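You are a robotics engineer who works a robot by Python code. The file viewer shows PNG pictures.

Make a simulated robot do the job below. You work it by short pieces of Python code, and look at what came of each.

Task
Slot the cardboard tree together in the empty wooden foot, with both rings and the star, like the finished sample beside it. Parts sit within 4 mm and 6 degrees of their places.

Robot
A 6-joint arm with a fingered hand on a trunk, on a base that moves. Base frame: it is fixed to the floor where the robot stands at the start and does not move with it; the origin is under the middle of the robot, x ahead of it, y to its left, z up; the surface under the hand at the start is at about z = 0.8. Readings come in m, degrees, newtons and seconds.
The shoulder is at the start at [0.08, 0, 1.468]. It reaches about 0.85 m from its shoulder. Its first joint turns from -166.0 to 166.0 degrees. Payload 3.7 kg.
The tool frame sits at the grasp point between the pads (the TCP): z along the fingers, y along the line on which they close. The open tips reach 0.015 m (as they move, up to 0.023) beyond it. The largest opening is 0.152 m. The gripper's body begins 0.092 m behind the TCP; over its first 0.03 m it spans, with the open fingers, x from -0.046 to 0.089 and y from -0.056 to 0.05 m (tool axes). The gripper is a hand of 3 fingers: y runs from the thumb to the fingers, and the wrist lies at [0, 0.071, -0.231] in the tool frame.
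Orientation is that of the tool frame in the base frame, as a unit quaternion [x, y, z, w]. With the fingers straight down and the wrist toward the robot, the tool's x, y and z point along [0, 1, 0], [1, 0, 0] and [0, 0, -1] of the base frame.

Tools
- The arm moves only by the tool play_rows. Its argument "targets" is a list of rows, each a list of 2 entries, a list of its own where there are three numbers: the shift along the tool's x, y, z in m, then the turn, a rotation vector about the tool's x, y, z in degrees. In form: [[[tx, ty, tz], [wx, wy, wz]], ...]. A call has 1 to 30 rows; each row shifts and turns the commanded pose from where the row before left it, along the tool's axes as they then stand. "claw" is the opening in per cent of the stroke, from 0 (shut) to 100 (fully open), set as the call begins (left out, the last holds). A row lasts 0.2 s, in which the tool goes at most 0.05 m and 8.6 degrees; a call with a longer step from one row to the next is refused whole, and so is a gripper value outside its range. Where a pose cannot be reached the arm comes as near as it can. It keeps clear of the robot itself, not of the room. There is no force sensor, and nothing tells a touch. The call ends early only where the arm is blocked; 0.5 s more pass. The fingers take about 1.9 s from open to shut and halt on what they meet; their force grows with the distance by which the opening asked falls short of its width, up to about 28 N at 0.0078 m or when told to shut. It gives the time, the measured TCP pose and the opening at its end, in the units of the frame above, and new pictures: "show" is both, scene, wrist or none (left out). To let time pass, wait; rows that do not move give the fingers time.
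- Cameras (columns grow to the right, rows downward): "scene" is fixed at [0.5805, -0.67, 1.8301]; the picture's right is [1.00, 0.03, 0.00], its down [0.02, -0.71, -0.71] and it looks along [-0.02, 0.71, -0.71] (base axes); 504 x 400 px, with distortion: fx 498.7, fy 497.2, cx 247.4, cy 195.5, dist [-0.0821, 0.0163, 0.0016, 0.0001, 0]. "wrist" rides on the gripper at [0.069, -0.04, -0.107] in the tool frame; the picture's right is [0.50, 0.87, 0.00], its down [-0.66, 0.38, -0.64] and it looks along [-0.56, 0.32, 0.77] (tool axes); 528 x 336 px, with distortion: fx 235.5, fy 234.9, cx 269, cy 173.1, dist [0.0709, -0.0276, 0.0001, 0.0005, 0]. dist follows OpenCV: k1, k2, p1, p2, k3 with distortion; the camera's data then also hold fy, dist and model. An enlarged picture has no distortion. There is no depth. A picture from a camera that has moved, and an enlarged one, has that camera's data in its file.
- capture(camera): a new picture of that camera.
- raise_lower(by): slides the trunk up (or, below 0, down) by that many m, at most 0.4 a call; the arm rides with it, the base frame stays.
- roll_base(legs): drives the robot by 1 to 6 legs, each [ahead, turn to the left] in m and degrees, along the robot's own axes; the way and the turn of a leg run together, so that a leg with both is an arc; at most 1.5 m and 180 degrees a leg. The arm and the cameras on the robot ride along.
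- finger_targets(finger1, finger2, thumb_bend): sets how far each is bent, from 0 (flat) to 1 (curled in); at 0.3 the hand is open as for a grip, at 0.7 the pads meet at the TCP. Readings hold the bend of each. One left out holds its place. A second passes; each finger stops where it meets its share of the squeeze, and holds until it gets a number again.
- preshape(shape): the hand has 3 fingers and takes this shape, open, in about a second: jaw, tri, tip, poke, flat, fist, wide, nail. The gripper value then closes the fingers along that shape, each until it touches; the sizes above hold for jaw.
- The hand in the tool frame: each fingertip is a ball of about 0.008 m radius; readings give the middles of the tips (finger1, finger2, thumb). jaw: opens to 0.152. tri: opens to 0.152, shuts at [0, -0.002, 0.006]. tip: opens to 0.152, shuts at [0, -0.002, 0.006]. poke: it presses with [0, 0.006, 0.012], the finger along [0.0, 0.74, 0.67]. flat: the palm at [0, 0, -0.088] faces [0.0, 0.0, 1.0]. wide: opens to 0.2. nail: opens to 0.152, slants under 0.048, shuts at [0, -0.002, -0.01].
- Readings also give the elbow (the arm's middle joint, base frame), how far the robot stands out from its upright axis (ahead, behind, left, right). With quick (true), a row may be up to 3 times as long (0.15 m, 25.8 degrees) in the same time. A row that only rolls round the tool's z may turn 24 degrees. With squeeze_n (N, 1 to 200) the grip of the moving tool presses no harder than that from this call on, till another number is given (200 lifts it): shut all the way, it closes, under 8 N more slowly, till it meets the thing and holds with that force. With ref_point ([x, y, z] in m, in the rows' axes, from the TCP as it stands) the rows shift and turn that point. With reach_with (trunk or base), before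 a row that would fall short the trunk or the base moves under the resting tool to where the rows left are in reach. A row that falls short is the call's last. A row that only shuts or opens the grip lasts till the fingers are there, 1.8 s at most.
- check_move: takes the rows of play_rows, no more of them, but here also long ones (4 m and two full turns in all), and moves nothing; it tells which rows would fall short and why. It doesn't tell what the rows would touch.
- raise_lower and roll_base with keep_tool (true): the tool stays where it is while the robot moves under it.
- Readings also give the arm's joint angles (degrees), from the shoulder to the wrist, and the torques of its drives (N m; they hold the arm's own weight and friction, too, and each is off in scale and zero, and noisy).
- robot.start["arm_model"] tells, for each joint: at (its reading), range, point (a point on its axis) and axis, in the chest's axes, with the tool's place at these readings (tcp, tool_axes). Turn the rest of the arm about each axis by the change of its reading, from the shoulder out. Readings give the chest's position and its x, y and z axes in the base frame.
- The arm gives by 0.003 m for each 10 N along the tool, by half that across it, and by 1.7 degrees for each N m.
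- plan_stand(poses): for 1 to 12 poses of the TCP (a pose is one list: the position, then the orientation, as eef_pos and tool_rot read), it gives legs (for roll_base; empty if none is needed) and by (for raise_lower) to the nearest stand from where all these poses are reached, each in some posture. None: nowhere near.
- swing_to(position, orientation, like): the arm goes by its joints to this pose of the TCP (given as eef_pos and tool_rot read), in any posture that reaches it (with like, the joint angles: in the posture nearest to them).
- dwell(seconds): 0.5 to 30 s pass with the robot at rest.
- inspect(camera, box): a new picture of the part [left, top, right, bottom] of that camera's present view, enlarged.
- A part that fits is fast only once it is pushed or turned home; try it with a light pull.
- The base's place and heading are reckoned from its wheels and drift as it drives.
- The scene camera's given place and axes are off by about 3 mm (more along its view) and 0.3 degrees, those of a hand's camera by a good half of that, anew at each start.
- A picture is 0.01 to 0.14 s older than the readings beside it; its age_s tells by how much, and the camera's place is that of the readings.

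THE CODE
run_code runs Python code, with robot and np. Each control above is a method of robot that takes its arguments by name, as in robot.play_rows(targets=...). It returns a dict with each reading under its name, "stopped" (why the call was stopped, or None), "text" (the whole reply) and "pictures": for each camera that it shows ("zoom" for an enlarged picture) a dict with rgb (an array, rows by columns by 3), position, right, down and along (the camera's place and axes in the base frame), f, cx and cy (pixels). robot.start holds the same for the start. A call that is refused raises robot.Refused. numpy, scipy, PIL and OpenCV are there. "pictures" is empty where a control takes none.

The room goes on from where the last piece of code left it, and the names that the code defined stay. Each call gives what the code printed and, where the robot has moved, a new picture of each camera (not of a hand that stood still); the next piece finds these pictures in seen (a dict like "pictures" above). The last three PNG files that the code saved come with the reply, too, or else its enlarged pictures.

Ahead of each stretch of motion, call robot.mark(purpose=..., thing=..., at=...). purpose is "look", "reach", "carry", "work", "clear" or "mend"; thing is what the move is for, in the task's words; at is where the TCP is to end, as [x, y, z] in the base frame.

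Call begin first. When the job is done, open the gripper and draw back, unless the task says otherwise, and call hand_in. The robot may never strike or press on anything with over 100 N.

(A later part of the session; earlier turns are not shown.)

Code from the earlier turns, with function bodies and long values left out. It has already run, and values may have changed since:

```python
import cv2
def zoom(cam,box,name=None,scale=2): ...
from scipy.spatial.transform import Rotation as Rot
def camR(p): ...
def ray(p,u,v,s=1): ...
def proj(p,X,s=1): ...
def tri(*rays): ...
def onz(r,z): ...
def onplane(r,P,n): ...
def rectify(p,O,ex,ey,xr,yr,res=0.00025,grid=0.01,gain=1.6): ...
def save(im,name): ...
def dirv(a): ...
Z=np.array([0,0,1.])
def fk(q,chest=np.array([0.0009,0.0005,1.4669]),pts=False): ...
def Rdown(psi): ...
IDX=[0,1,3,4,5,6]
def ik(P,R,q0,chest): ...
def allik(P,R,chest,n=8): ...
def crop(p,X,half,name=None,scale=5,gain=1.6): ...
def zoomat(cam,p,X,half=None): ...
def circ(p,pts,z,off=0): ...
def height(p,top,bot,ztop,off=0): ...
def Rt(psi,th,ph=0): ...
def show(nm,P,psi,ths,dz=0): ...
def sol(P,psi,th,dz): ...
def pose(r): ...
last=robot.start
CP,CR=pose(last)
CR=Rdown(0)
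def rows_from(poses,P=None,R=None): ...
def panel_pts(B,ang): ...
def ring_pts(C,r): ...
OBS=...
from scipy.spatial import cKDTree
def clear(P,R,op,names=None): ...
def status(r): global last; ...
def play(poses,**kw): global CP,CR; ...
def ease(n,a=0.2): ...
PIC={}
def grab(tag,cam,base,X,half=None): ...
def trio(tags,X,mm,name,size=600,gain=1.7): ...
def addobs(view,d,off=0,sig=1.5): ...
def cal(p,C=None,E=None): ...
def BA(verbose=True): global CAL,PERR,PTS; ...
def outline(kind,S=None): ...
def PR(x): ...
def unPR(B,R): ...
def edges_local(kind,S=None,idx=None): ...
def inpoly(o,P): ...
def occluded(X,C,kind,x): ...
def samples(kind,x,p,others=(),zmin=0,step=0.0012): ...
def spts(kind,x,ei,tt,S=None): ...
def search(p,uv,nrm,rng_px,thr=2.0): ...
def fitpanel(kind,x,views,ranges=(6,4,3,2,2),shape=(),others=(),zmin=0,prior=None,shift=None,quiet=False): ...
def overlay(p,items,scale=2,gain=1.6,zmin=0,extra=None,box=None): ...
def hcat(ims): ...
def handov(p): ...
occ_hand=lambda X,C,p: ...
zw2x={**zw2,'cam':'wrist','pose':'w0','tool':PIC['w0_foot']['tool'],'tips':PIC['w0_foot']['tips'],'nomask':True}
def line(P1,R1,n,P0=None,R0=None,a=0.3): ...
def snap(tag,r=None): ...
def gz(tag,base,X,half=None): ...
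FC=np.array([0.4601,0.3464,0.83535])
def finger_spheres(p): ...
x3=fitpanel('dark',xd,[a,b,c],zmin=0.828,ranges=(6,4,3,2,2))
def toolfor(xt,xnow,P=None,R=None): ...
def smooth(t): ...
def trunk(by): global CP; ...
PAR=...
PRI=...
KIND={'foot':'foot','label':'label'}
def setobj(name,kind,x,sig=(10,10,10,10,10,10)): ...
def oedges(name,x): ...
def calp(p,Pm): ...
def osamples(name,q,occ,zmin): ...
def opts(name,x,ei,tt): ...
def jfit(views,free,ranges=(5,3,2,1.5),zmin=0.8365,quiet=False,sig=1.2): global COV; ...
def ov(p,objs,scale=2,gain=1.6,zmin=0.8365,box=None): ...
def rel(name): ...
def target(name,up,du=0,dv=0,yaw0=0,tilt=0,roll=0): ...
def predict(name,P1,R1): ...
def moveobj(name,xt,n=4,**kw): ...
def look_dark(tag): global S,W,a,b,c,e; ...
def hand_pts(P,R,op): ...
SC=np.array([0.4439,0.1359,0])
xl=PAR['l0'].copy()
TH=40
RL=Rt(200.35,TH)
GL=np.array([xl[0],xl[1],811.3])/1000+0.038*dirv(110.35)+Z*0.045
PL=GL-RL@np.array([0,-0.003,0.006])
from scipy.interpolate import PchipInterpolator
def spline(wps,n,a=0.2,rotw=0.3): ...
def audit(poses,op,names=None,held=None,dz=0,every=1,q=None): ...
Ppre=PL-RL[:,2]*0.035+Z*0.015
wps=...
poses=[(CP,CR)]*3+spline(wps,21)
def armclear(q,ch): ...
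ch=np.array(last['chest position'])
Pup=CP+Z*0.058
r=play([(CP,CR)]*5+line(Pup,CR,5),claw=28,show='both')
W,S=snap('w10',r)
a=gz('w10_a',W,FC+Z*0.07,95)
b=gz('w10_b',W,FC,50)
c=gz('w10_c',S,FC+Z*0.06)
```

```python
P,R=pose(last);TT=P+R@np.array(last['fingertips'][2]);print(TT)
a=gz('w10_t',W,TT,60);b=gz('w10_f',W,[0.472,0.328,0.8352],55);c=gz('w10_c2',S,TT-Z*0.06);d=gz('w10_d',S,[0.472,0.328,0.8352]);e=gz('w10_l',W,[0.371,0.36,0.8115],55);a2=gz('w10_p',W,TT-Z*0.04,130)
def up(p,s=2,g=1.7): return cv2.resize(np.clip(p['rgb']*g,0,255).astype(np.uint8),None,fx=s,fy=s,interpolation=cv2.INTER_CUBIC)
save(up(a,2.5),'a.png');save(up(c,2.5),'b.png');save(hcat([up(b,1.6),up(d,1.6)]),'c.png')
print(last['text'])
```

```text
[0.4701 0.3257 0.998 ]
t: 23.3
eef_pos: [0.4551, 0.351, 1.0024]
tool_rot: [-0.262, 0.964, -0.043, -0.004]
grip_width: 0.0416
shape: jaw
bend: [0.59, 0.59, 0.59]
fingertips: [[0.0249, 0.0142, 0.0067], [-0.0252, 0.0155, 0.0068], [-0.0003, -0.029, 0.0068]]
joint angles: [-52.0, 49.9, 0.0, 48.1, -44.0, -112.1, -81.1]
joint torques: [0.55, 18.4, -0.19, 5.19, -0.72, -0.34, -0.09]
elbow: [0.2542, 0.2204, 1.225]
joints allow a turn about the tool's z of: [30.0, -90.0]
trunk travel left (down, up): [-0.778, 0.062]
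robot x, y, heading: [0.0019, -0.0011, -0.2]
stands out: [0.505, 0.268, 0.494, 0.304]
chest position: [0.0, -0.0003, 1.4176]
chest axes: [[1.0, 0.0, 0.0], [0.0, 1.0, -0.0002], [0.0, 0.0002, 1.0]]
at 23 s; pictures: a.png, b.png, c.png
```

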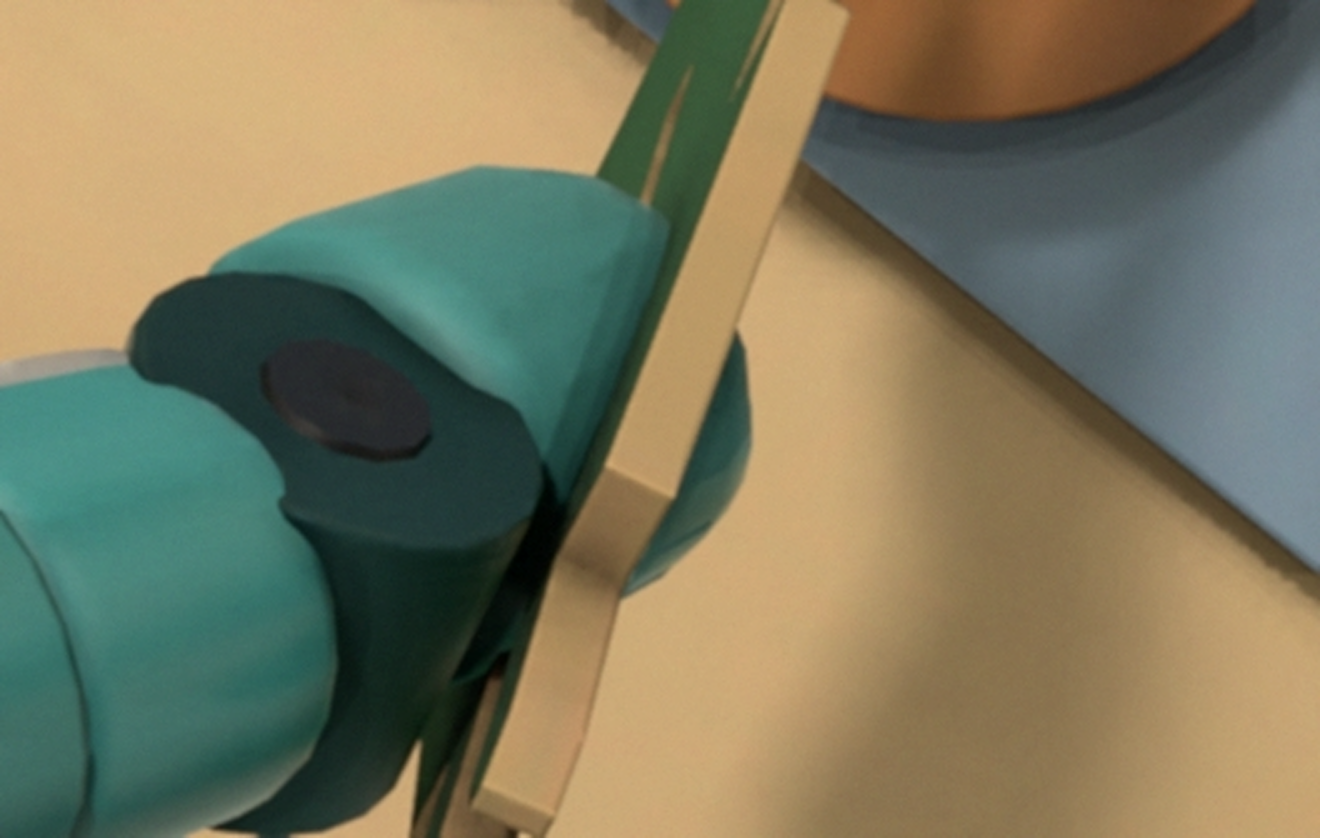

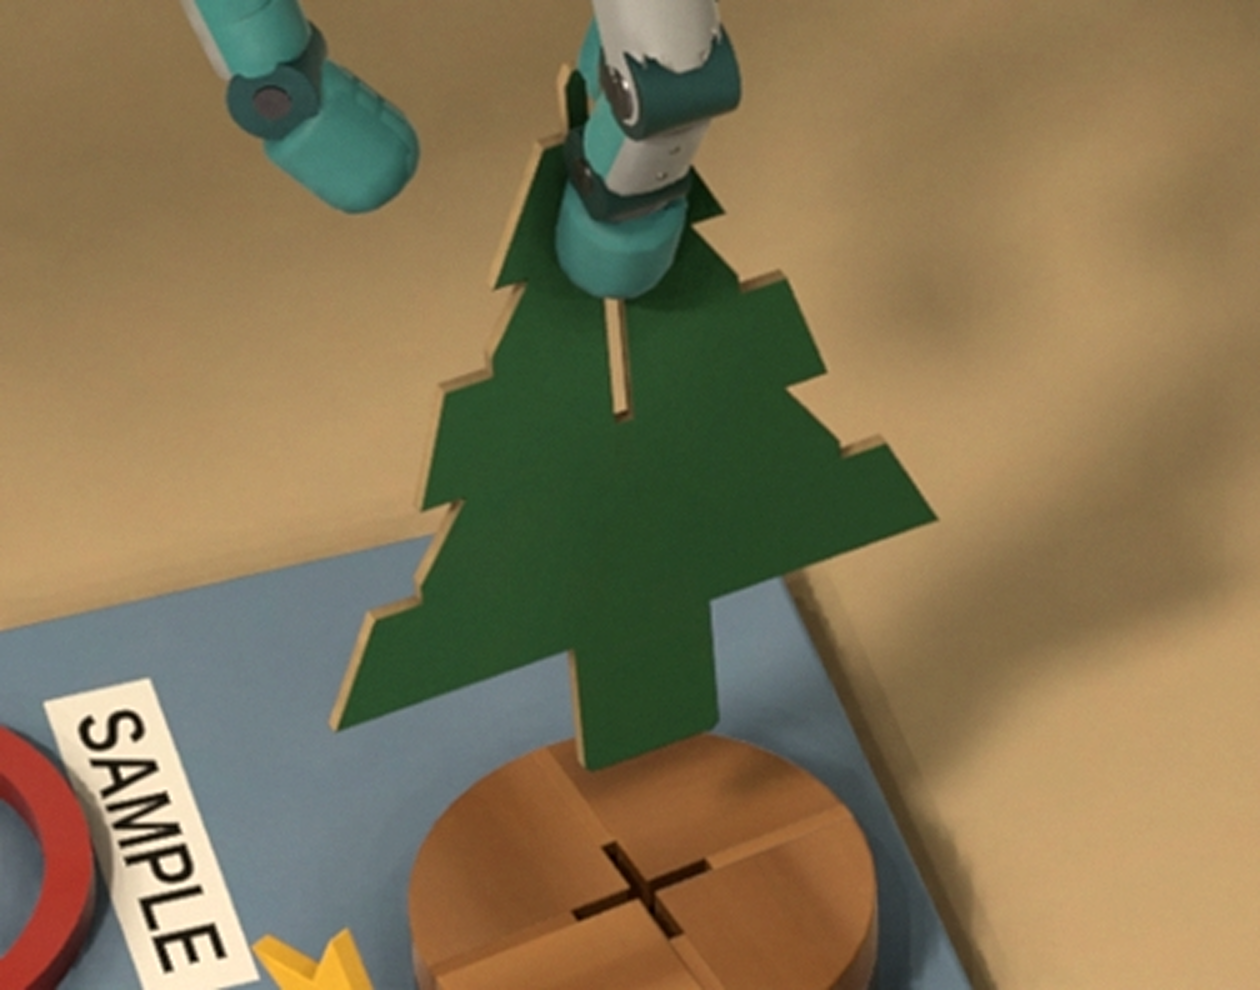

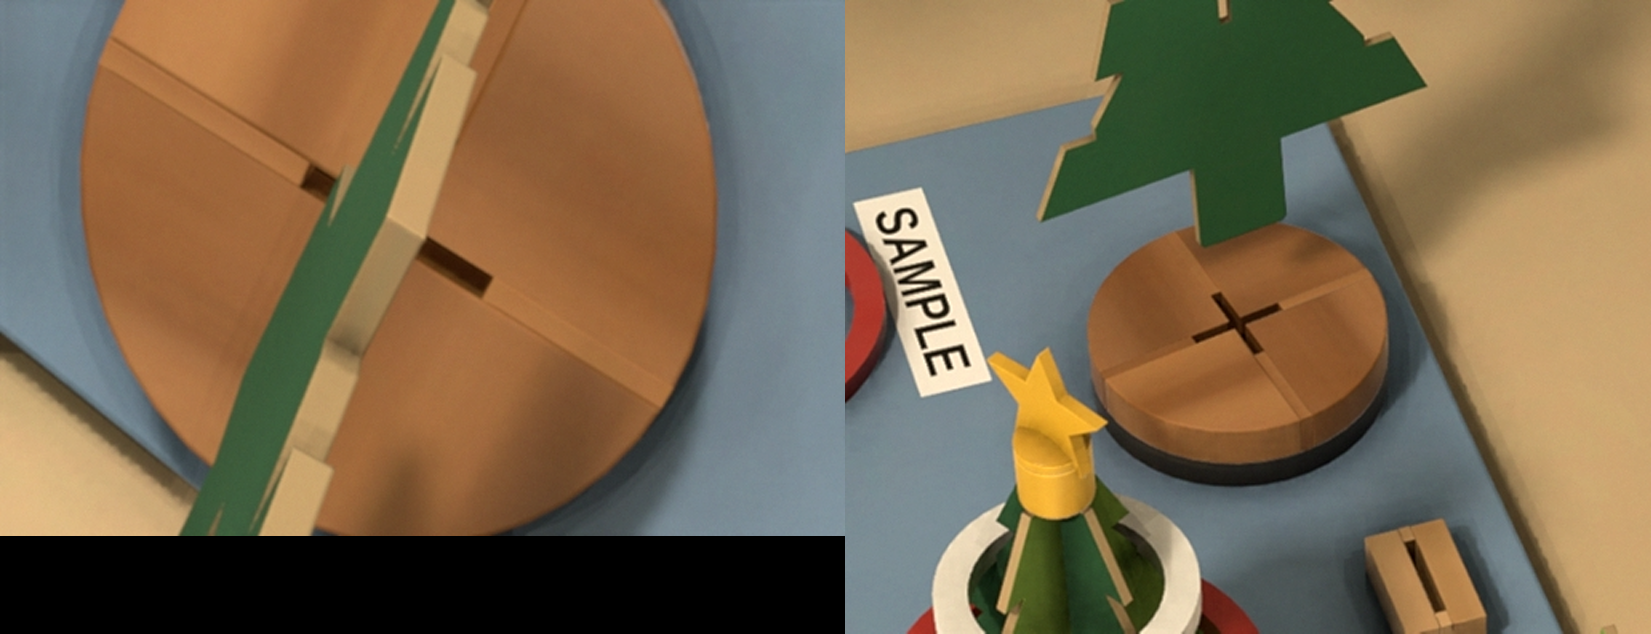

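```python
FOOT0=PAR['foot'].copy()
cq=calp(d,PAR);Fn=onz(ray(cq,1238-845,323,1.6),0.83518);print(Fn)
PAR['foot'][:2]=Fn[:2]*1000;PRI['foot']=(PAR['foot'].copy(),np.array([5,5,0.01,3,0.01,0.01,0.01]))
cq=calp(c,PAR)
# panel start guess: plane through the thumb tip
for uv in [(338,730),(938,518),(592,770),(718,722)]: print(onplane(ray(cq,*uv,2.5),TT-0.0015*dirv(121),dirv(121)))
A=onplane(ray(cq,338,730,2.5),TT-0.0015*dirv(121),dirv(121));B=onplane(ray(cq,938,518,2.5),TT-0.0015*dirv(121),dirv(121))
setobj('d','dark',[*(((A+B)/2-Z*0.03+0.0015*dirv(121))*1000),31,0,0])
PAR['w10']=np.zeros(6)
jfit([(d,['foot']),(e,['label'])],['foot'],ranges=(5,3,2))
a['nomask']=False
jfit([(a2,['d']),(b,['d','foot']),(c,['d']),(d,['foot']),(e,['label'])],['d','foot'],ranges=(14,10,7,5,3,2,1.5));rel('d')
print('foot moved',PAR['foot'][:4]-FOOT0[:4])
B,Rp=PR(PAR['d']);print('thumb in panel frame now',Rp.T@(TT-B)*1000)
for tag,x in [('w4',[456.01,351.75,843.11,31.34,4.29,1.3]),('w7',[460.22,346.45,831.46,30.94,0.24,0.08]),('w9',[459.34,346.38,821.4,30.64,0.04,0.08]),('w3',x3)]:
    p=PIC[tag+'_wrist'];P,R=p['tool'];B,Rp=PR(x);print(tag,[np.round(Rp.T@(P+R@t-B)*1000,1) for t in p['tips']])
save(hcat([ov(a2,['d'],2.5,box=(130,0,400,335)),ov(c,['d','foot'],2.5,box=(110,20,390,380))]),'a.png')
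```

```text
[0.4723 0.3236 0.8352]
[0.421  0.2944 0.9042]
[0.5286 0.359  0.9006]
[0.4641 0.3203 0.87  ]
[0.4872 0.3342 0.8699]
[(0, 'foot', 352, 0.18), (1, 'label', 161, 0.08)]
foot [472.02 323.59 835.18  30.78  14.41   1.57  45.03] +- [0.06 0.07 0.01 0.38 0.01 0.01 0.01]
w10 [-0.09  0.42 -0.35 -0.06  0.02  0.03] +- [0.38 0.38 0.32 0.07 0.06 0.06]
[(0, 'd', 155, 0.61), (1, 'd', 60, 0.47), (1, 'foot', 143, 0.36), (2, 'd', 388, 0.46), (3, 'foot', 349, 0.18), (4, 'label', 161, 0.1)]
d [474.18 327.21 874.84  30.11  -0.51  -0.83] +- [0.09 0.13 0.2  0.09 0.07 0.08]
foot [472.06 323.54 835.18  30.76  14.41   1.57  45.03] +- [0.05 0.06 0.01 0.31 0.01 0.01 0.01]
w10 [ 0.15  0.45 -0.25 -0.06  0.    0.  ] +- [0.29 0.31 0.2  0.06 0.05 0.04]
d along31 3.70 along121 2.06 up 39.66 | yaw -0.65 tilt -0.51 roll -0.83
foot moved [ 12.1296 -22.7578   0.0006  -0.084 ]
thumb in panel frame now [ -2.5066  -0.3969 123.1731]
w4 [array([ -8. ,   9.3, 119.2]), array([  4.2,   8.9, 119.2]), array([ -1.5,   1.7, 119.1])]
w7 [array([ -6.9,   8.3, 118.5]), array([  5.3,   7.9, 118.4]), array([ -0.4,   0.7, 118.4])]
w9 [array([ -8.1,   9.1, 117.3]), array([  4.1,   8.7, 117.3]), array([ -1.6,   1.4, 117.3])]
w3 [array([-10.2,  10.1, 118.8]), array([ 11.8,   9.2, 117.2]), array([  1.6,  -7.6, 117.8])]
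at 23 s; pictures: a.png
```

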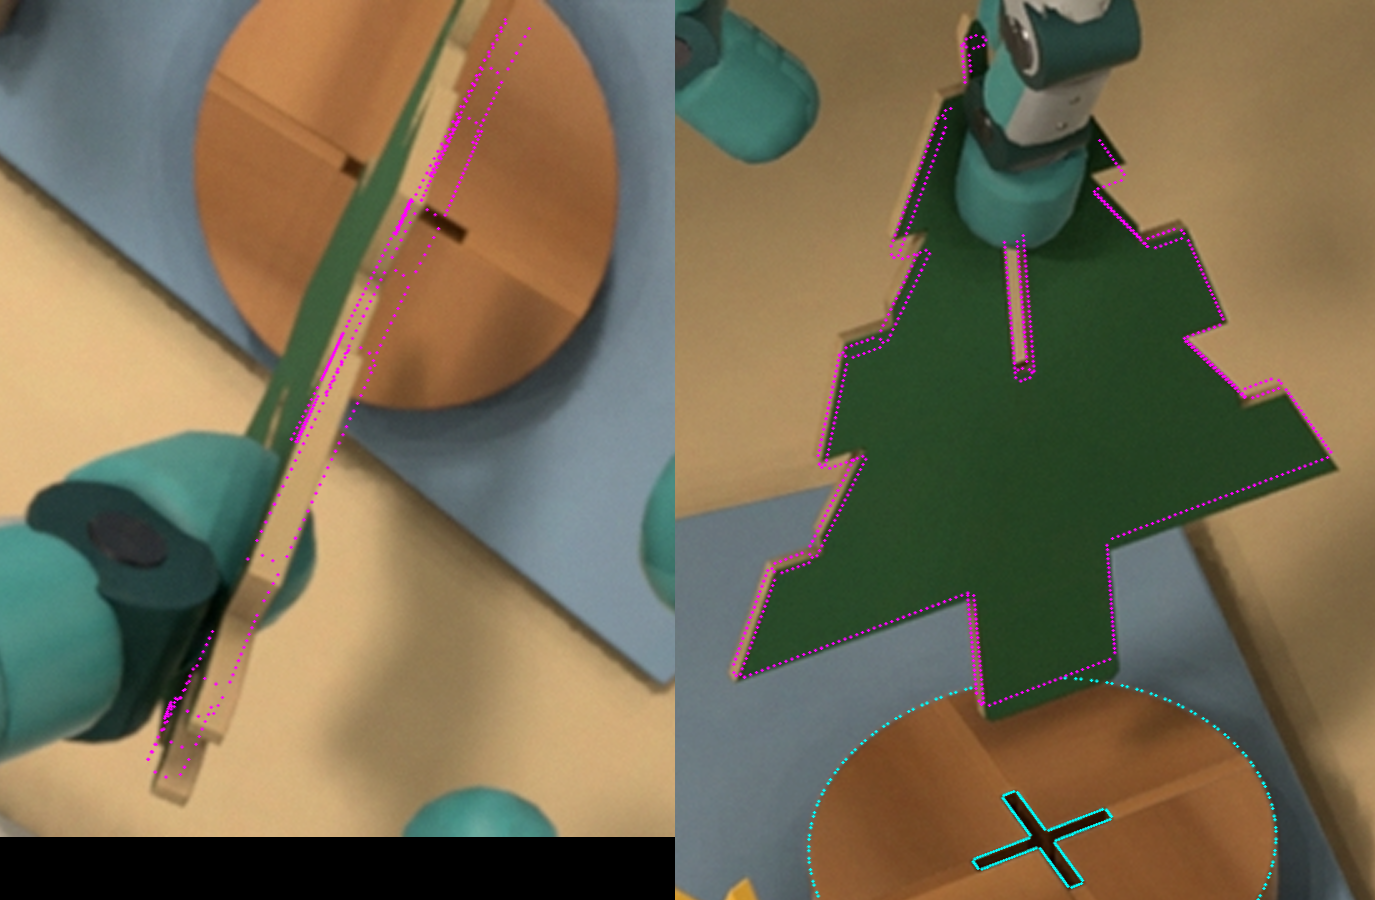

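```python
cq=calp(c,PAR);bq=calp(b,PAR);aq=calp(a,PAR)
J,_=tri(ray(cq,578,650,2.5),ray(bq,329,221,1.6));print(J,_)
K,_=tri(ray(cq,549,145,2.5),ray(aq,610,465,2.5));print(K,_)
tl=-np.degrees(np.arctan2((K-J)@dirv(121),(K-J)[2]));print(tl)
setobj('d','dark',[*((J+0.0139*dirv(31)+0.0015*dirv(121)-Z*0.03)*1000+30*np.sin(np.radians(tl))*dirv(121)),31,tl,-0.5])
jfit([(a2,['d']),(b,['d','foot']),(c,['d']),(d,['foot']),(e,['label'])],['d'],ranges=(7,5,3,2,1.5));rel('d')
B,Rp=PR(PAR['d']);print('thumb in panel frame now',Rp.T@(TT-B)*1000)
save(hcat([ov(a2,['d'],2.5,box=(130,0,400,335)),ov(c,['d','foot'],2.5,box=(110,20,390,380))]),'a.png')
```

```text
[0.4635 0.3108 0.9095] [0.68, 0.68]
[0.463  0.3213 1.0201] [0.83, 0.83]
-4.750100168330036
[(0, 'd', 385, 0.37), (1, 'd', 233, 0.21), (1, 'foot', 153, 0.34), (2, 'd', 675, 0.35), (3, 'foot', 349, 0.18), (4, 'label', 161, 0.11)]
d [475.64 317.25 880.11  29.96  -4.56   0.64] +- [0.06 0.08 0.12 0.05 0.06 0.05]
w10 [ 0.25  0.79 -0.16  0.01 -0.02  0.  ] +- [0.22 0.21 0.14 0.05 0.04 0.03]
d along31 -0.14 along121 -7.24 up 44.93 | yaw -0.80 tilt -4.56 roll 0.64
thumb in panel frame now [ -1.9009   0.6409 118.2643]
at 23 s; pictures: a.png
```

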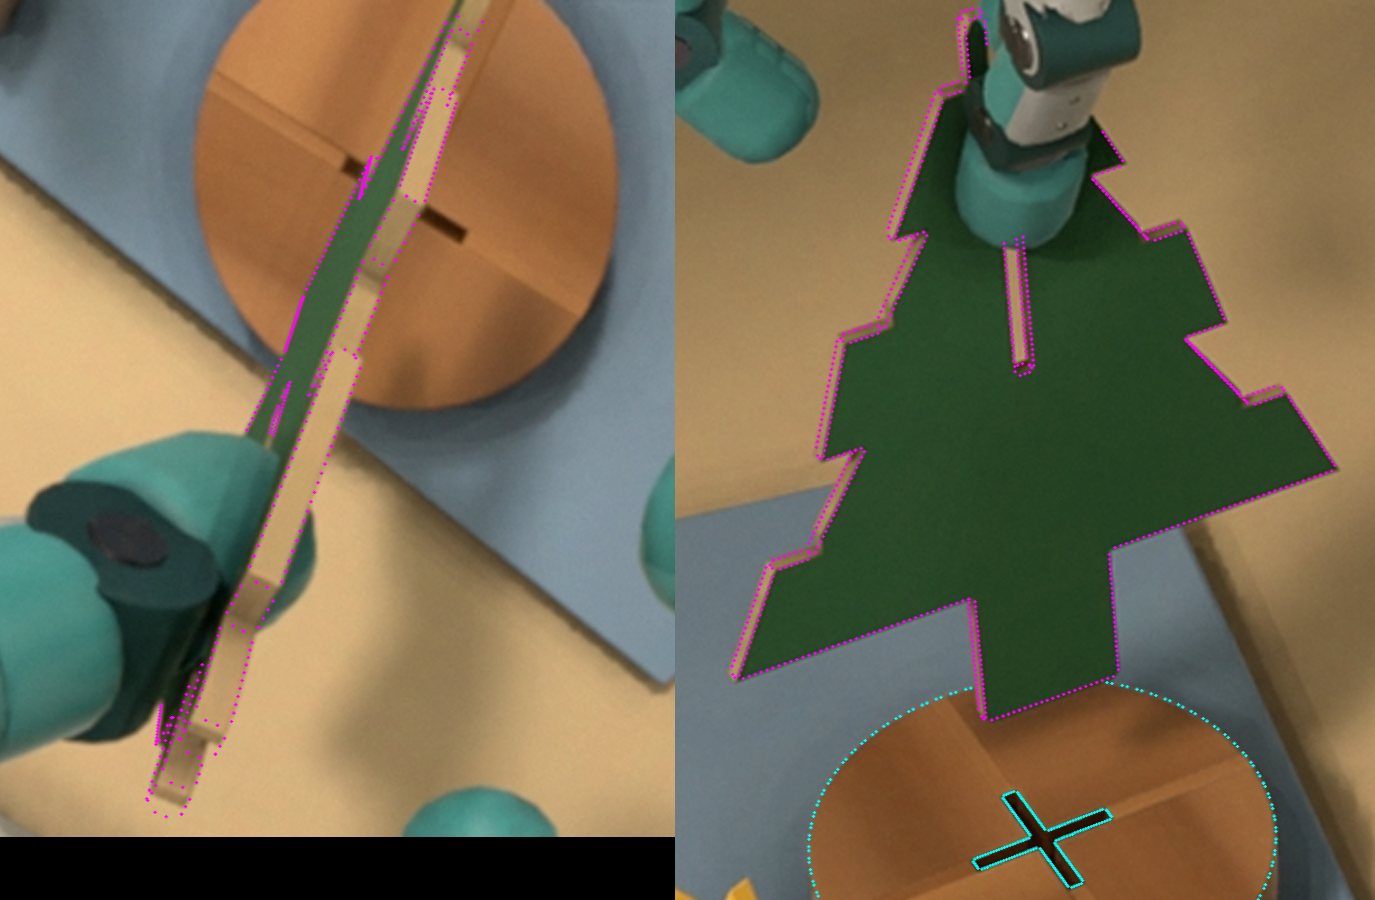

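```python
FC=PAR['foot'][:3]/1000;U=dirv(PAR['foot'][3]);N=dirv(PAR['foot'][3]+90)
Ps,Rs=toolfor(target('d',-14),PAR['d'])
tipT=np.array(last['fingertips'][2])
def about(P,R,C,axis,deg):
    D=Rot.from_rotvec(np.array(axis)*np.radians(deg)).as_matrix();return C+D@(P-C),D@R
for dz in (0,-0.02,-0.04,-0.06):
    out=[]
    for ang,dn in [(0,-0.019),(0,0),(0,0.02),(-10,0.003),(-20,0.003),(-20,0.02),(-30,0.005)]:
        P,R=about(Ps-Z*dn,Rs,Ps+Rs@tipT+Z*0.018,U,ang)
        q,e=ik(P,R,last['joint angles'],np.array(last['chest position'])+Z*dz);out.append((ang,dn,int(q[3]),int(q[5]),round(e*1000,1)))
    print(dz,out)
```

```text
0 [(0, -0.019, 48, -106, np.float64(0.0)), (0, 0, 43, -102, np.float64(0.0)), (0, 0.02, 35, -98, np.float64(0.0)), (-10, 0.003, 13, -94, np.float64(1.4)), (-20, 0.003, 13, -97, np.float64(16.7)), (-20, 0.02, 13, -95, np.float64(20.2)), (-30, 0.005, 13, -99, np.float64(33.5))]
-0.02 [(0, -0.019, 52, -109, np.float64(0.0)), (0, 0, 48, -106, np.float64(0.0)), (0, 0.02, 43, -102, np.float64(0.0)), (-10, 0.003, 30, -103, np.float64(0.0)), (-20, 0.003, 13, -99, np.float64(10.9)), (-20, 0.02, 13, -97, np.float64(14.1)), (-30, 0.005, 13, -102, np.float64(27.3))]
-0.04 [(0, -0.019, 56, -112, np.float64(0.0)), (0, 0, 53, -110, np.float64(0.0)), (0, 0.02, 48, -106, np.float64(0.0)), (-10, 0.003, 38, -107, np.float64(0.0)), (-20, 0.003, 13, -102, np.float64(5.4)), (-20, 0.02, 13, -100, np.float64(8.3)), (-30, 0.005, 13, -104, np.float64(21.4))]
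-0.06 [(0, -0.019, 58, -114, np.float64(3.0)), (0, 0, 56, -113, np.float64(0.0)), (0, 0.02, 53, -110, np.float64(0.0)), (-10, 0.003, 44, -110, np.float64(0.0)), (-20, 0.003, 13, -104, np.float64(0.3)), (-20, 0.02, 13, -102, np.float64(2.9)), (-30, 0.005, 13, -106, np.float64(15.8))]
at 23 s; pictures: none, as the robot has not moved
```

```python
robot.mark(purpose='mend',thing='dark green tree panel back into the wooden foot',at=Ps.round(4).tolist())
r=moveobj('d',target('d',33),5)
r=trunk(-0.03);PAR['d'][2]-=30;setobj('d','dark',PAR['d'])
def look_dark(tag,foot=False,rg=(9,6,4,3,2,1.5)):
    global a,b,c,e,W,S,at,FC
    W,S=snap(tag);FC=PAR['foot'][:3]/1000;P,R=pose(last);TT=P+R@np.array(last['fingertips'][2])
    a=gz(tag+'_a',W,FC+Z*0.085,130);b=gz(tag+'_b',W,FC,70);c=gz(tag+'_c',S,FC+Z*0.05);e=gz(tag+'_l',W,[0.371,0.36,0.8115],60);at=gz(tag+'_t',W,TT,60)
    if foot: PRI['foot']=(PAR['foot'].copy(),np.array([5,5,0.01,3,0.01,0.01,0.01]))
    jfit([(a,['d']),(b,['d','foot']),(c,['d','foot']),(e,['label'])],['d']+(['foot'] if foot else []),ranges=rg);rel('d')
    B,Rp=PR(PAR['d']);q=calp(W,PAR);Rc=camR(W);P2=q['position']+camR(q).T@Rc@(TT-W['position'])
    print('thumb in panel frame',np.round(Rp.T@(P2-B)*1000,1),'torques',last['joint torques'],last['fingertips'][2])
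    save(hcat([ov(b,['d','foot'],1.8,box=(130,0,400,335)),ov(c,['d','foot'],1.7,box=(110,20,390,380)),up(at,1.8)[:,150:750]]),'a.png')
look_dark('w11')
```

```text
ik [ -50.   46.   54.  -41. -111.  -83.] 0.0
stopped None t 24.8 pos [0.4557 0.3485 0.9926] err mm [0.2 1.3 1. ] rot err [-0.06 -0.06 -0.19] w 0.04 q [-50.3, 46.5, 0.0, 54.2, -40.7, -111.4, -83.0] chest [0.0001, -0.0003, 1.4176]
stopped None t 25.9 pos [0.4565 0.3478 0.9638] err mm [1.  0.6 2.2] rot err [-0.14 -0.21 -0.08] w 0.0432 q [-50.3, 46.6, 0.0, 54.1, -40.7, -111.3, -82.9] chest [-0.0, -0.0008, 1.3878]
[(0, 'd', 401, 0.36), (1, 'd', 284, 0.31), (1, 'foot', 174, 0.3), (2, 'd', 669, 0.36), (2, 'foot', 218, 0.45), (3, 'label', 156, 0.11)]
d [473.45 321.58 838.77  30.56  -0.78  -0.01] +- [0.07 0.07 0.11 0.05 0.06 0.06]
w11 [ 0.39  0.05  0.68  0.11 -0.12  0.07] +- [0.21 0.22 0.14 0.05 0.04 0.03]
d along31 0.19 along121 -2.40 up 3.59 | yaw -0.20 tilt -0.78 roll -0.01
thumb in panel frame [ -2.2   0.1 118.7] torques [0.81, 17.8, -0.13, 4.76, -0.52, -0.08, 0.05] [0.0008, -0.0303, 0.006]
at 26 s; pictures: scene, wrist, a.png
```

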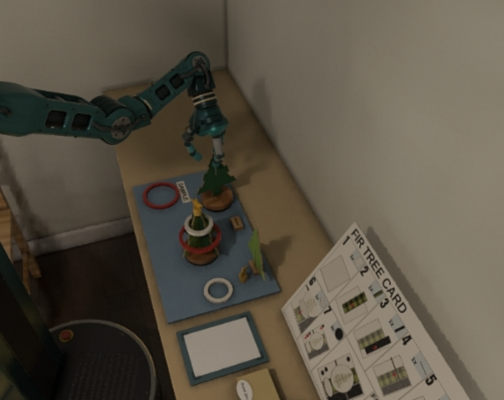

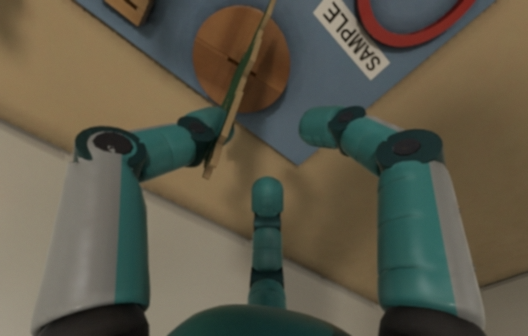

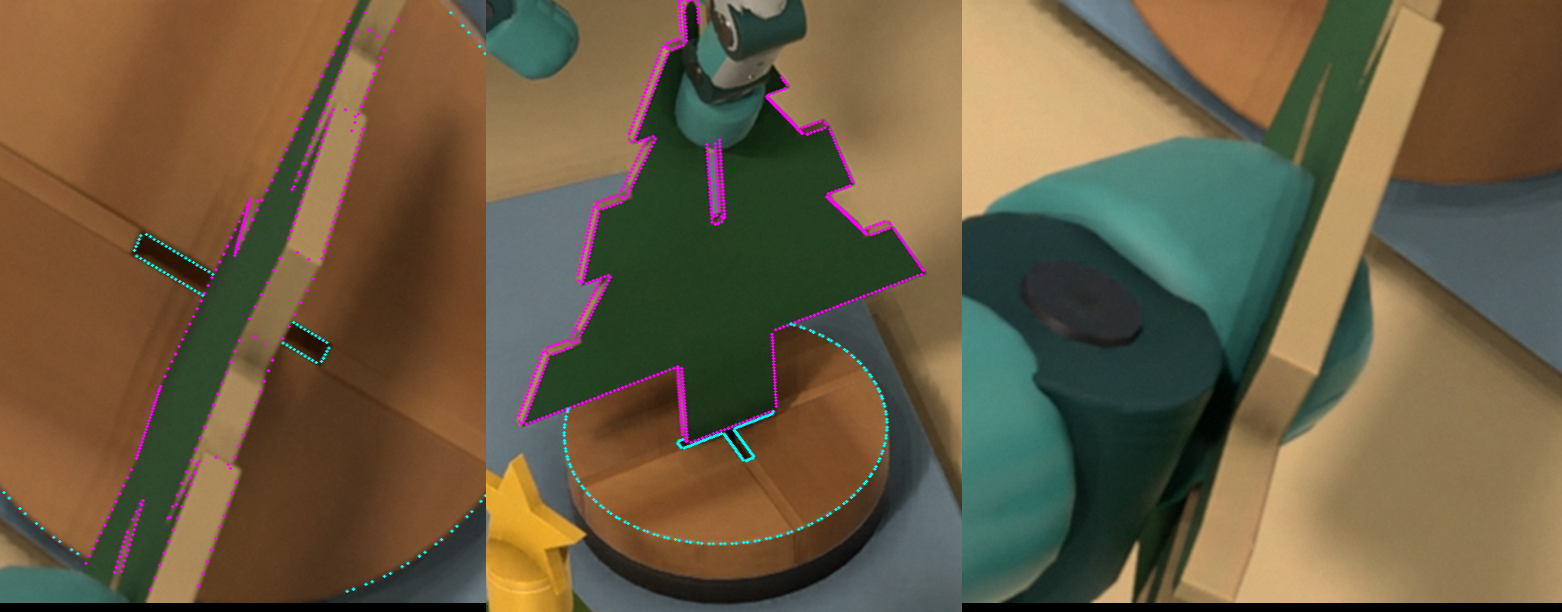

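```python
r=moveobj('d',target('d',0.8),2)
look_dark('w12')
```

```text
ik [ -50.   46.   55.  -40. -111.  -83.] 0.0
stopped None t 26.6 pos [0.4549 0.3475 0.9615] err mm [ 0.  -0.2  2.2] rot err [-0.06 -0.28  0.08] w 0.0401 q [-50.1, 46.1, 0.0, 54.8, -40.0, -110.8, -83.3] chest [0.0002, -0.0009, 1.3879]
[(0, 'd', 123, 0.48), (1, 'd', 32, 0.69), (1, 'foot', 148, 0.38), (2, 'd', 465, 0.43), (2, 'foot', 199, 0.43), (3, 'label', 157, 0.14)]
d [473.28 327.38 831.5   29.27   0.56  -0.93] +- [0.09 0.15 0.17 0.1  0.08 0.07]
w12 [ 1.16  0.47  0.2  -0.08  0.04  0.05] +- [0.26 0.27 0.16 0.07 0.05 0.04]
d along31 3.01 along121 2.67 up -3.68 | yaw -1.49 tilt 0.56 roll -0.93
thumb in panel frame [ -4.5   1.  123.3] torques [0.36, 17.67, -0.07, 5.11, -0.55, -0.15, -0.05] [0.0007, -0.0288, 0.0068]
at 27 s; pictures: scene, wrist, a.png
```

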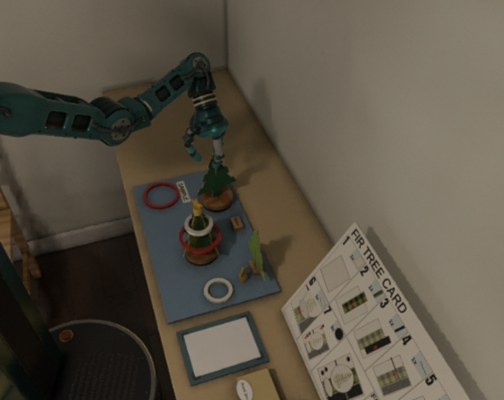

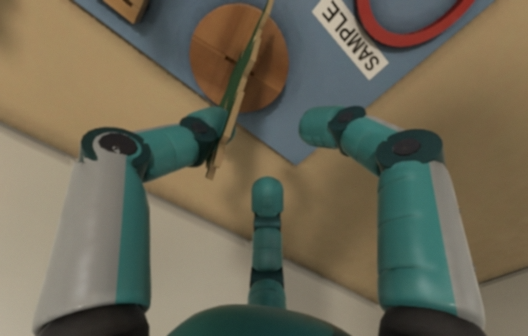

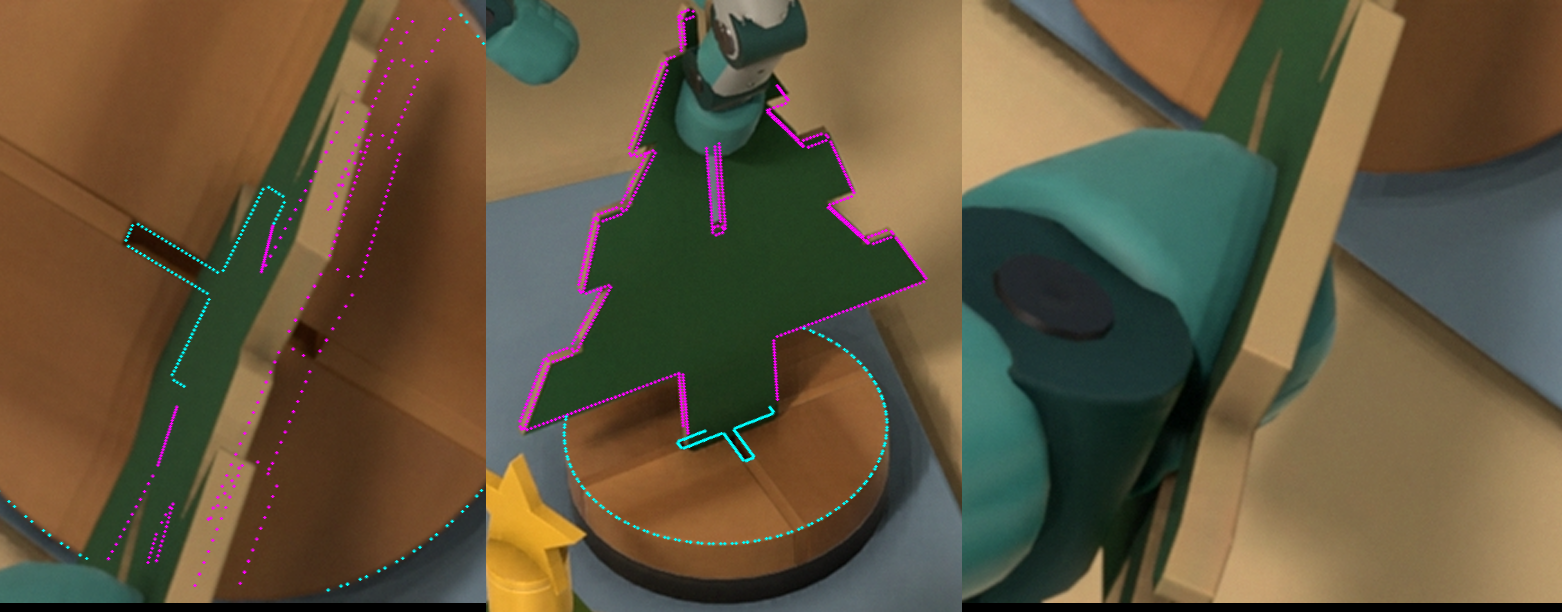

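```python
def score(views,name):
    tot=0;n=0
    for p,objs in views:
        if name not in objs: continue
        q=calp(p,PAR);ei,tt=osamples(name,q,objs,0.8365)
        if len(ei)<3: continue
        uv=proj(q,opts(name,PAR[name],ei,tt));d=proj(q,opts(name,PAR[name],ei,tt+0.01))-uv;d/=np.linalg.norm(d,axis=1)[:,None]+1e-12
        off,ok,g=search(p,uv,d[:,::-1]*[1,-1],3);tot+=(ok*np.exp(-0.5*(off/1.5)**2)*np.minimum(g/8,1)).mean();n+=1
    return tot/max(n,1)
def multistart(views,name,x0,dns=(-6,-4.5,-3,-1.5,0,1.5,3),dts=(-4,-3,-2,-1,0,1,2),dzs=(0,2),piv=118):
    for p,_ in views: search(p,np.zeros((1,2)),np.array([[1.,0]]),1)
    res=[];n=dirv(x0[3]+90)
    for dn in dns:
        for dt in dts:
            for dz in dzs:
                x=np.array(x0,float);x[:3]+=n*(dn+piv*np.sin(np.radians(dt)))+Z*dz;x[4]+=dt;PAR[name]=x;res.append((score(views,name),dn,dt,dz,x))
    res.sort(key=lambda t:-t[0]);print([np.round(t[:4],2).tolist() for t in res[:4]]);setobj(name,KIND[name],res[0][4])
VV=[(a,['d']),(b,['d','foot']),(c,['d','foot']),(e,['label'])]
PAR['w12']=np.zeros(6);jfit([(e,['label'])],[],quiet=True)
multistart(VV,'d',target('d',0.8),dns=(-1.5,0,1.5,3),dts=(-5,-4,-3,-2,-1,0),dzs=(0,1.5,3))
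jfit(VV,['d'],ranges=(6,4,3,2,1.5));rel('d')
def thumbrel():
    P,R=pose(last);TT=P+R@np.array(last['fingertips'][2]);B,Rp=PR(PAR['d']);q=calp(W,PAR);P2=q['position']+camR(q).T@camR(W)@(TT-W['position'])
    print('thumb in panel frame',np.round(Rp.T@(P2-B)*1000,1),last['fingertips'],last['bend'])
thumbrel()
save(hcat([ov(b,['d','foot'],1.8,box=(130,0,400,335)),ov(c,['d','foot'],1.7,box=(110,20,390,380)),ov(a,['d'],1.8,box=(130,0,400,335))]),'a.png')
r=robot.capture(camera='wrist');print(r['text'])
```

```text
[[0.67, -1.5, -1.0, 0.0], [0.63, -1.5, -1.0, 1.5], [0.56, -1.5, -2.0, 1.5], [0.52, -1.5, -2.0, 3.0]]
[(0, 'd', 363, 0.33), (1, 'd', 251, 0.27), (1, 'foot', 164, 0.4), (2, 'd', 635, 0.33), (2, 'foot', 169, 0.43), (3, 'label', 157, 0.12)]
d [473.77 321.43 835.84  30.97  -1.25  -0.03] +- [0.06 0.08 0.12 0.05 0.06 0.06]
w12 [1.01 0.86 0.36 0.02 0.06 0.09] +- [0.22 0.24 0.15 0.06 0.04 0.04]
d along31 0.39 along121 -2.69 up 0.66 | yaw 0.20 tilt -1.25 roll -0.03
thumb in panel frame [ -3.5   2.8 119. ] [[0.0249, 0.0142, 0.0067], [-0.0252, 0.0155, 0.0068], [0.0007, -0.0288, 0.0068]] [0.59, 0.59, 0.6]
taken
at 27 s; pictures: a.png
```

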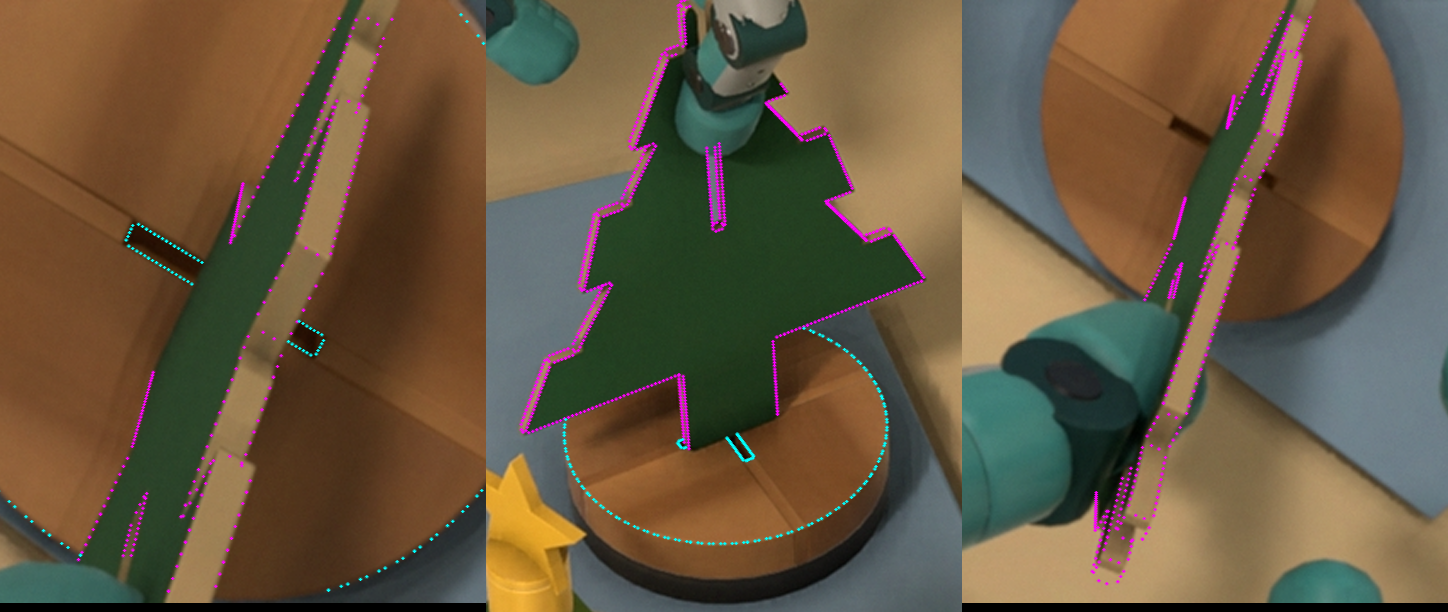

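```python
def look2(tag,foot=False,**kw):
    global a,b,c,e,W,S,at,FC,VV
    W,S=snap(tag);FC=PAR['foot'][:3]/1000;P,R=pose(last);TT=P+R@np.array(last['fingertips'][2])
    a=gz(tag+'_a',W,FC+Z*0.085,130);b=gz(tag+'_b',W,FC,70);c=gz(tag+'_c',S,FC+Z*0.05);e=gz(tag+'_l',W,[0.371,0.36,0.8115],60);at=gz(tag+'_t',W,TT,60)
    VV=[(a,['d']),(b,['d','foot']),(c,['d','foot']),(e,['label'])]
    jfit([(e,['label'])],[],quiet=True,ranges=(8,4,2))
    k=dict(dns=(-2,-1,0,1,2),dts=(-1.5,-0.75,0,0.75,1.5),dzs=(0,));k.update(kw)
    multistart(VV,'d',PAR['d'].copy(),**k)
    if foot: PRI['foot']=(PAR['foot'].copy(),np.array([5,5,0.01,3,0.01,0.01,0.01]))
    jfit(VV,['d']+(['foot'] if foot else []),ranges=(7,5,3,2,1.5));rel('d');thumbrel();print(last['joint torques'])
    save(hcat([ov(b,['d','foot'],1.8,box=(130,0,400,335)),ov(c,['d','foot'],1.7,box=(110,20,390,380)),up(at,1.8)[:,150:750]]),'a.png')
r=robot.dwell(seconds=1.0);status(r)
look2('w13')
```

```text
stopped None t 27.6 pos [0.4549 0.3478 0.9611] err mm [0.  0.1 1.8] rot err [-0.17 -0.32  0.19] w 0.0436 q [-50.1, 46.1, 0.0, 54.7, -40.0, -110.8, -83.3] chest [0.0004, -0.0006, 1.3878]
[[0.8, -1.0, 1.5, 0.0], [0.57, -1.0, 0.75, 0.0], [0.54, 0.0, 0.75, 0.0], [0.51, 0.0, 0.0, 0.0]]
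[(0, 'd', 361, 0.37), (1, 'd', 247, 0.31), (1, 'foot', 198, 0.36), (2, 'd', 632, 0.33), (2, 'foot', 220, 0.38), (3, 'label', 154, 0.11)]
d [472.68 323.73 836.41  31.12   0.19  -0.11] +- [0.07 0.08 0.12 0.05 0.06 0.06]
w13 [1.02 1.   0.27 0.01 0.08 0.06] +- [0.21 0.23 0.14 0.06 0.04 0.04]
d along31 0.63 along121 -0.16 up 1.23 | yaw 0.36 tilt 0.19 roll -0.11
thumb in panel frame [ -3.2   1.8 118.1] [[0.0249, 0.0142, 0.0067], [-0.0252, 0.0155, 0.0068], [0.0006, -0.0306, 0.0068]] [0.59, 0.59, 0.58]
[0.74, 18.17, -0.18, 5.29, -0.57, -0.18, -0.03]
at 28 s; pictures: scene, wrist, a.png
```

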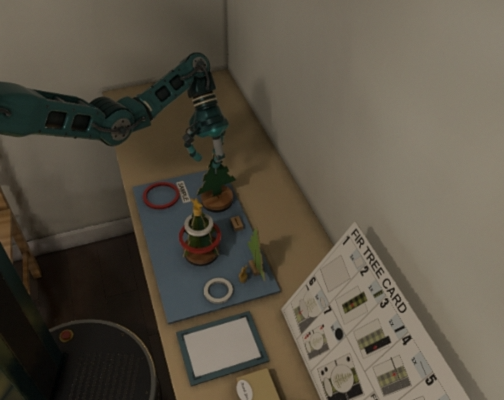

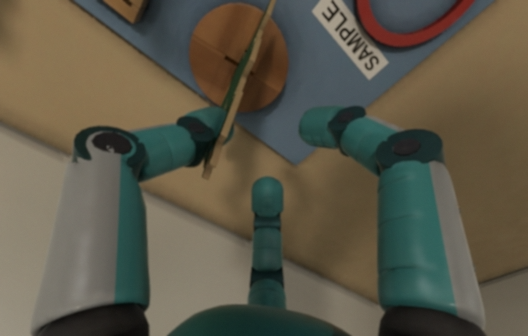

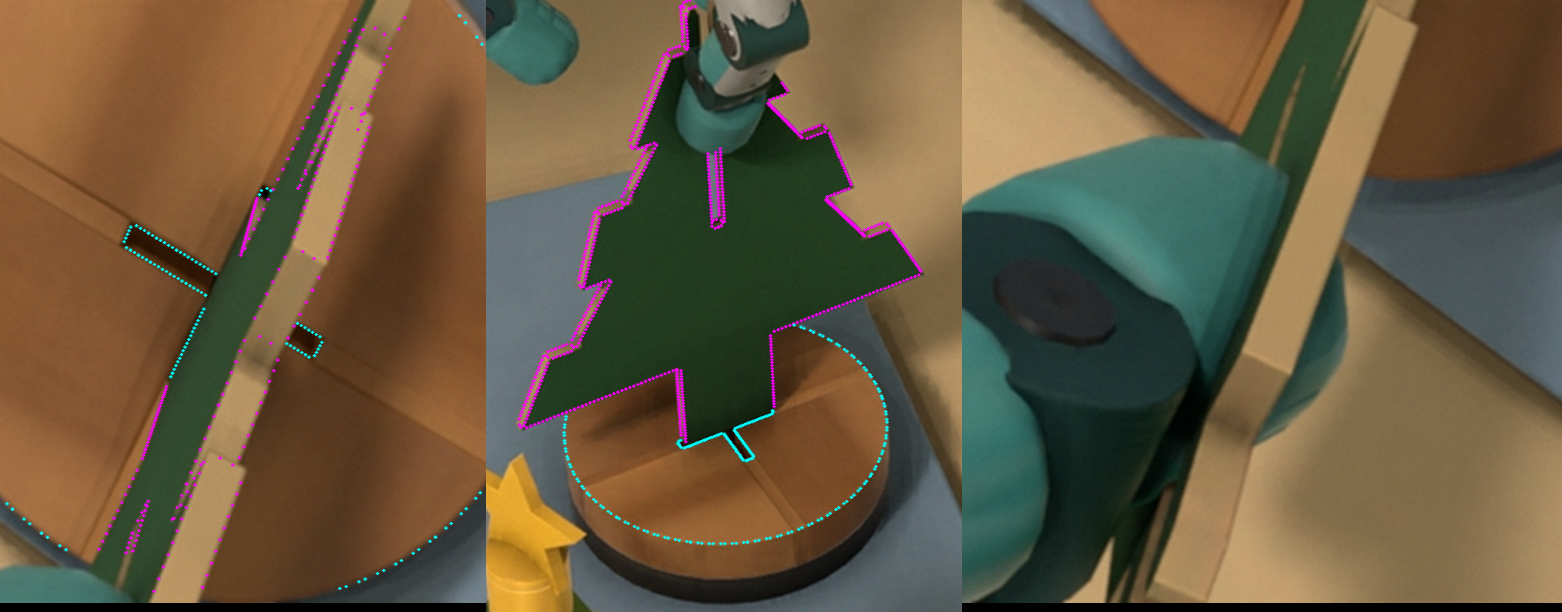

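```python
x=PAR['d'].copy();x[:3]+=-0.45*U*1+0.1*N-2.4*Z;x[3]-=0.2
P1,R1=toolfor(x,PAR['d']);predict('d',P1,R1)
r=play(line(P1,R1,7,a=0.1))
look2('w14',dzs=(0,1.2),dns=(-1,0,1),dts=(-1.5,-1,-0.5,0,0.5,1,1.5))
```

```text
stopped None t 29.3 pos [0.4561 0.348  0.9575] err mm [1.6 0.4 0.6] rot err [-0.1  -0.17 -0.19] w 0.0437 q [-50.0, 46.1, 0.0, 54.0, -39.8, -110.5, -82.4] chest [0.0004, -0.0006, 1.3878]
[[0.66, 0.0, -0.5, 0.0], [0.65, 0.0, 0.0, 0.0], [0.63, -1.0, 0.5, 0.0], [0.61, 0.0, -1.0, 0.0]]
[(0, 'd', 360, 0.39), (1, 'd', 250, 0.29), (1, 'foot', 187, 0.35), (2, 'd', 625, 0.34), (2, 'foot', 212, 0.39), (3, 'label', 155, 0.12)]
d [472.24 323.5  833.25  30.52   0.28  -0.07] +- [0.07 0.08 0.12 0.05 0.06 0.06]
w14 [-0.01  0.11  0.52  0.09 -0.1   0.02] +- [0.21 0.22 0.14 0.05 0.04 0.03]
d along31 0.13 along121 -0.13 up -1.93 | yaw -0.24 tilt 0.28 roll -0.07
thumb in panel frame [ -1.9  -0.2 116.8] [[0.0249, 0.0142, 0.0067], [-0.0252, 0.0155, 0.0068], [0.0006, -0.0306, 0.0068]] [0.59, 0.59, 0.58]
[0.62, 19.01, -0.1, 4.94, -0.52, -0.08, 0.05]
at 29 s; pictures: scene, wrist, a.png
```

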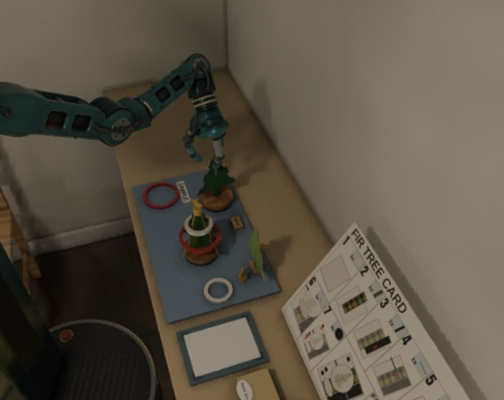

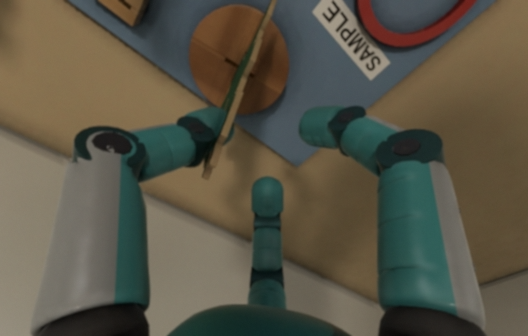

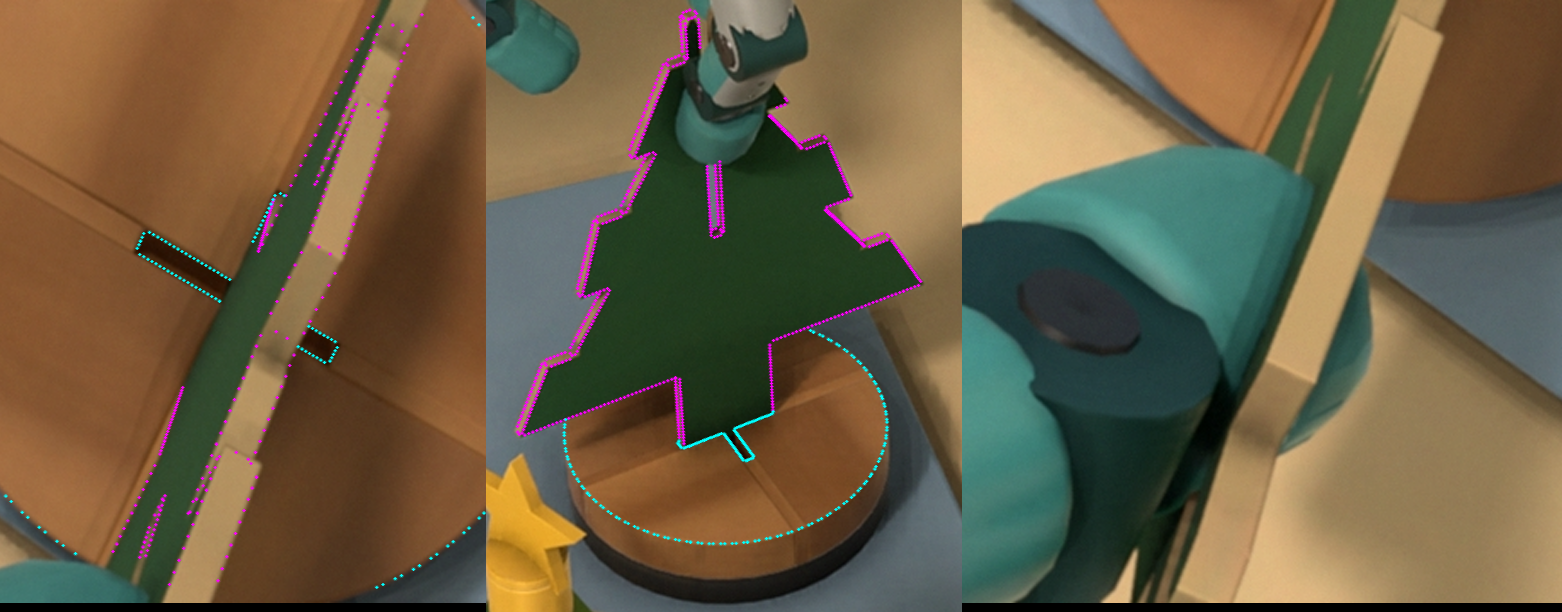

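```python
r=trunk(-0.015);PAR['d'][2]-=12
look2('w15',foot=True,dzs=(0,-1.5),dns=(-1,0,1),dts=(-1,0,1))
```

```text
stopped None t 30.2 pos [0.4567 0.3491 0.946 ] err mm [2.2 1.5 4.1] rot err [-0.12 -0.54 -0.19] w 0.0405 q [-50.1, 46.4, 0.0, 53.9, -40.0, -110.6, -82.5] chest [-0.0012, -0.0003, 1.374]
[[0.53, 1.0, 0.0, 0.0], [0.46, 1.0, 1.0, 0.0], [0.45, 1.0, 0.0, -1.5], [0.45, 1.0, 1.0, -1.5]]
[(0, 'd', 348, 0.37), (1, 'd', 238, 0.35), (1, 'foot', 198, 0.31), (2, 'd', 603, 0.31), (2, 'foot', 200, 0.3), (3, 'label', 147, 0.11)]
d [472.2  323.25 821.8   30.49  -0.71   0.11] +- [0.07 0.1  0.14 0.06 0.06 0.06]
foot [472.23 323.32 835.18  31.48  14.41   1.58  45.03] +- [0.06 0.08 0.01 0.27 0.01 0.01 0.01]
w15 [-0.28 -0.43  0.41  0.11 -0.06  0.01] +- [0.22 0.23 0.16 0.06 0.04 0.04]
d along31 -0.07 along121 -0.04 up -13.38 | yaw -0.99 tilt -0.71 roll 0.11
thumb in panel frame [ -0.6   1.2 118.1] [[0.0249, 0.0142, 0.0067], [-0.0252, 0.0155, 0.0068], [-0.0002, -0.0276, 0.0053]] [0.59, 0.59, 0.59]
[0.58, 16.09, -0.06, 3.79, -0.16, 0.1, 0.08]
at 30 s; pictures: scene, wrist, a.png
```

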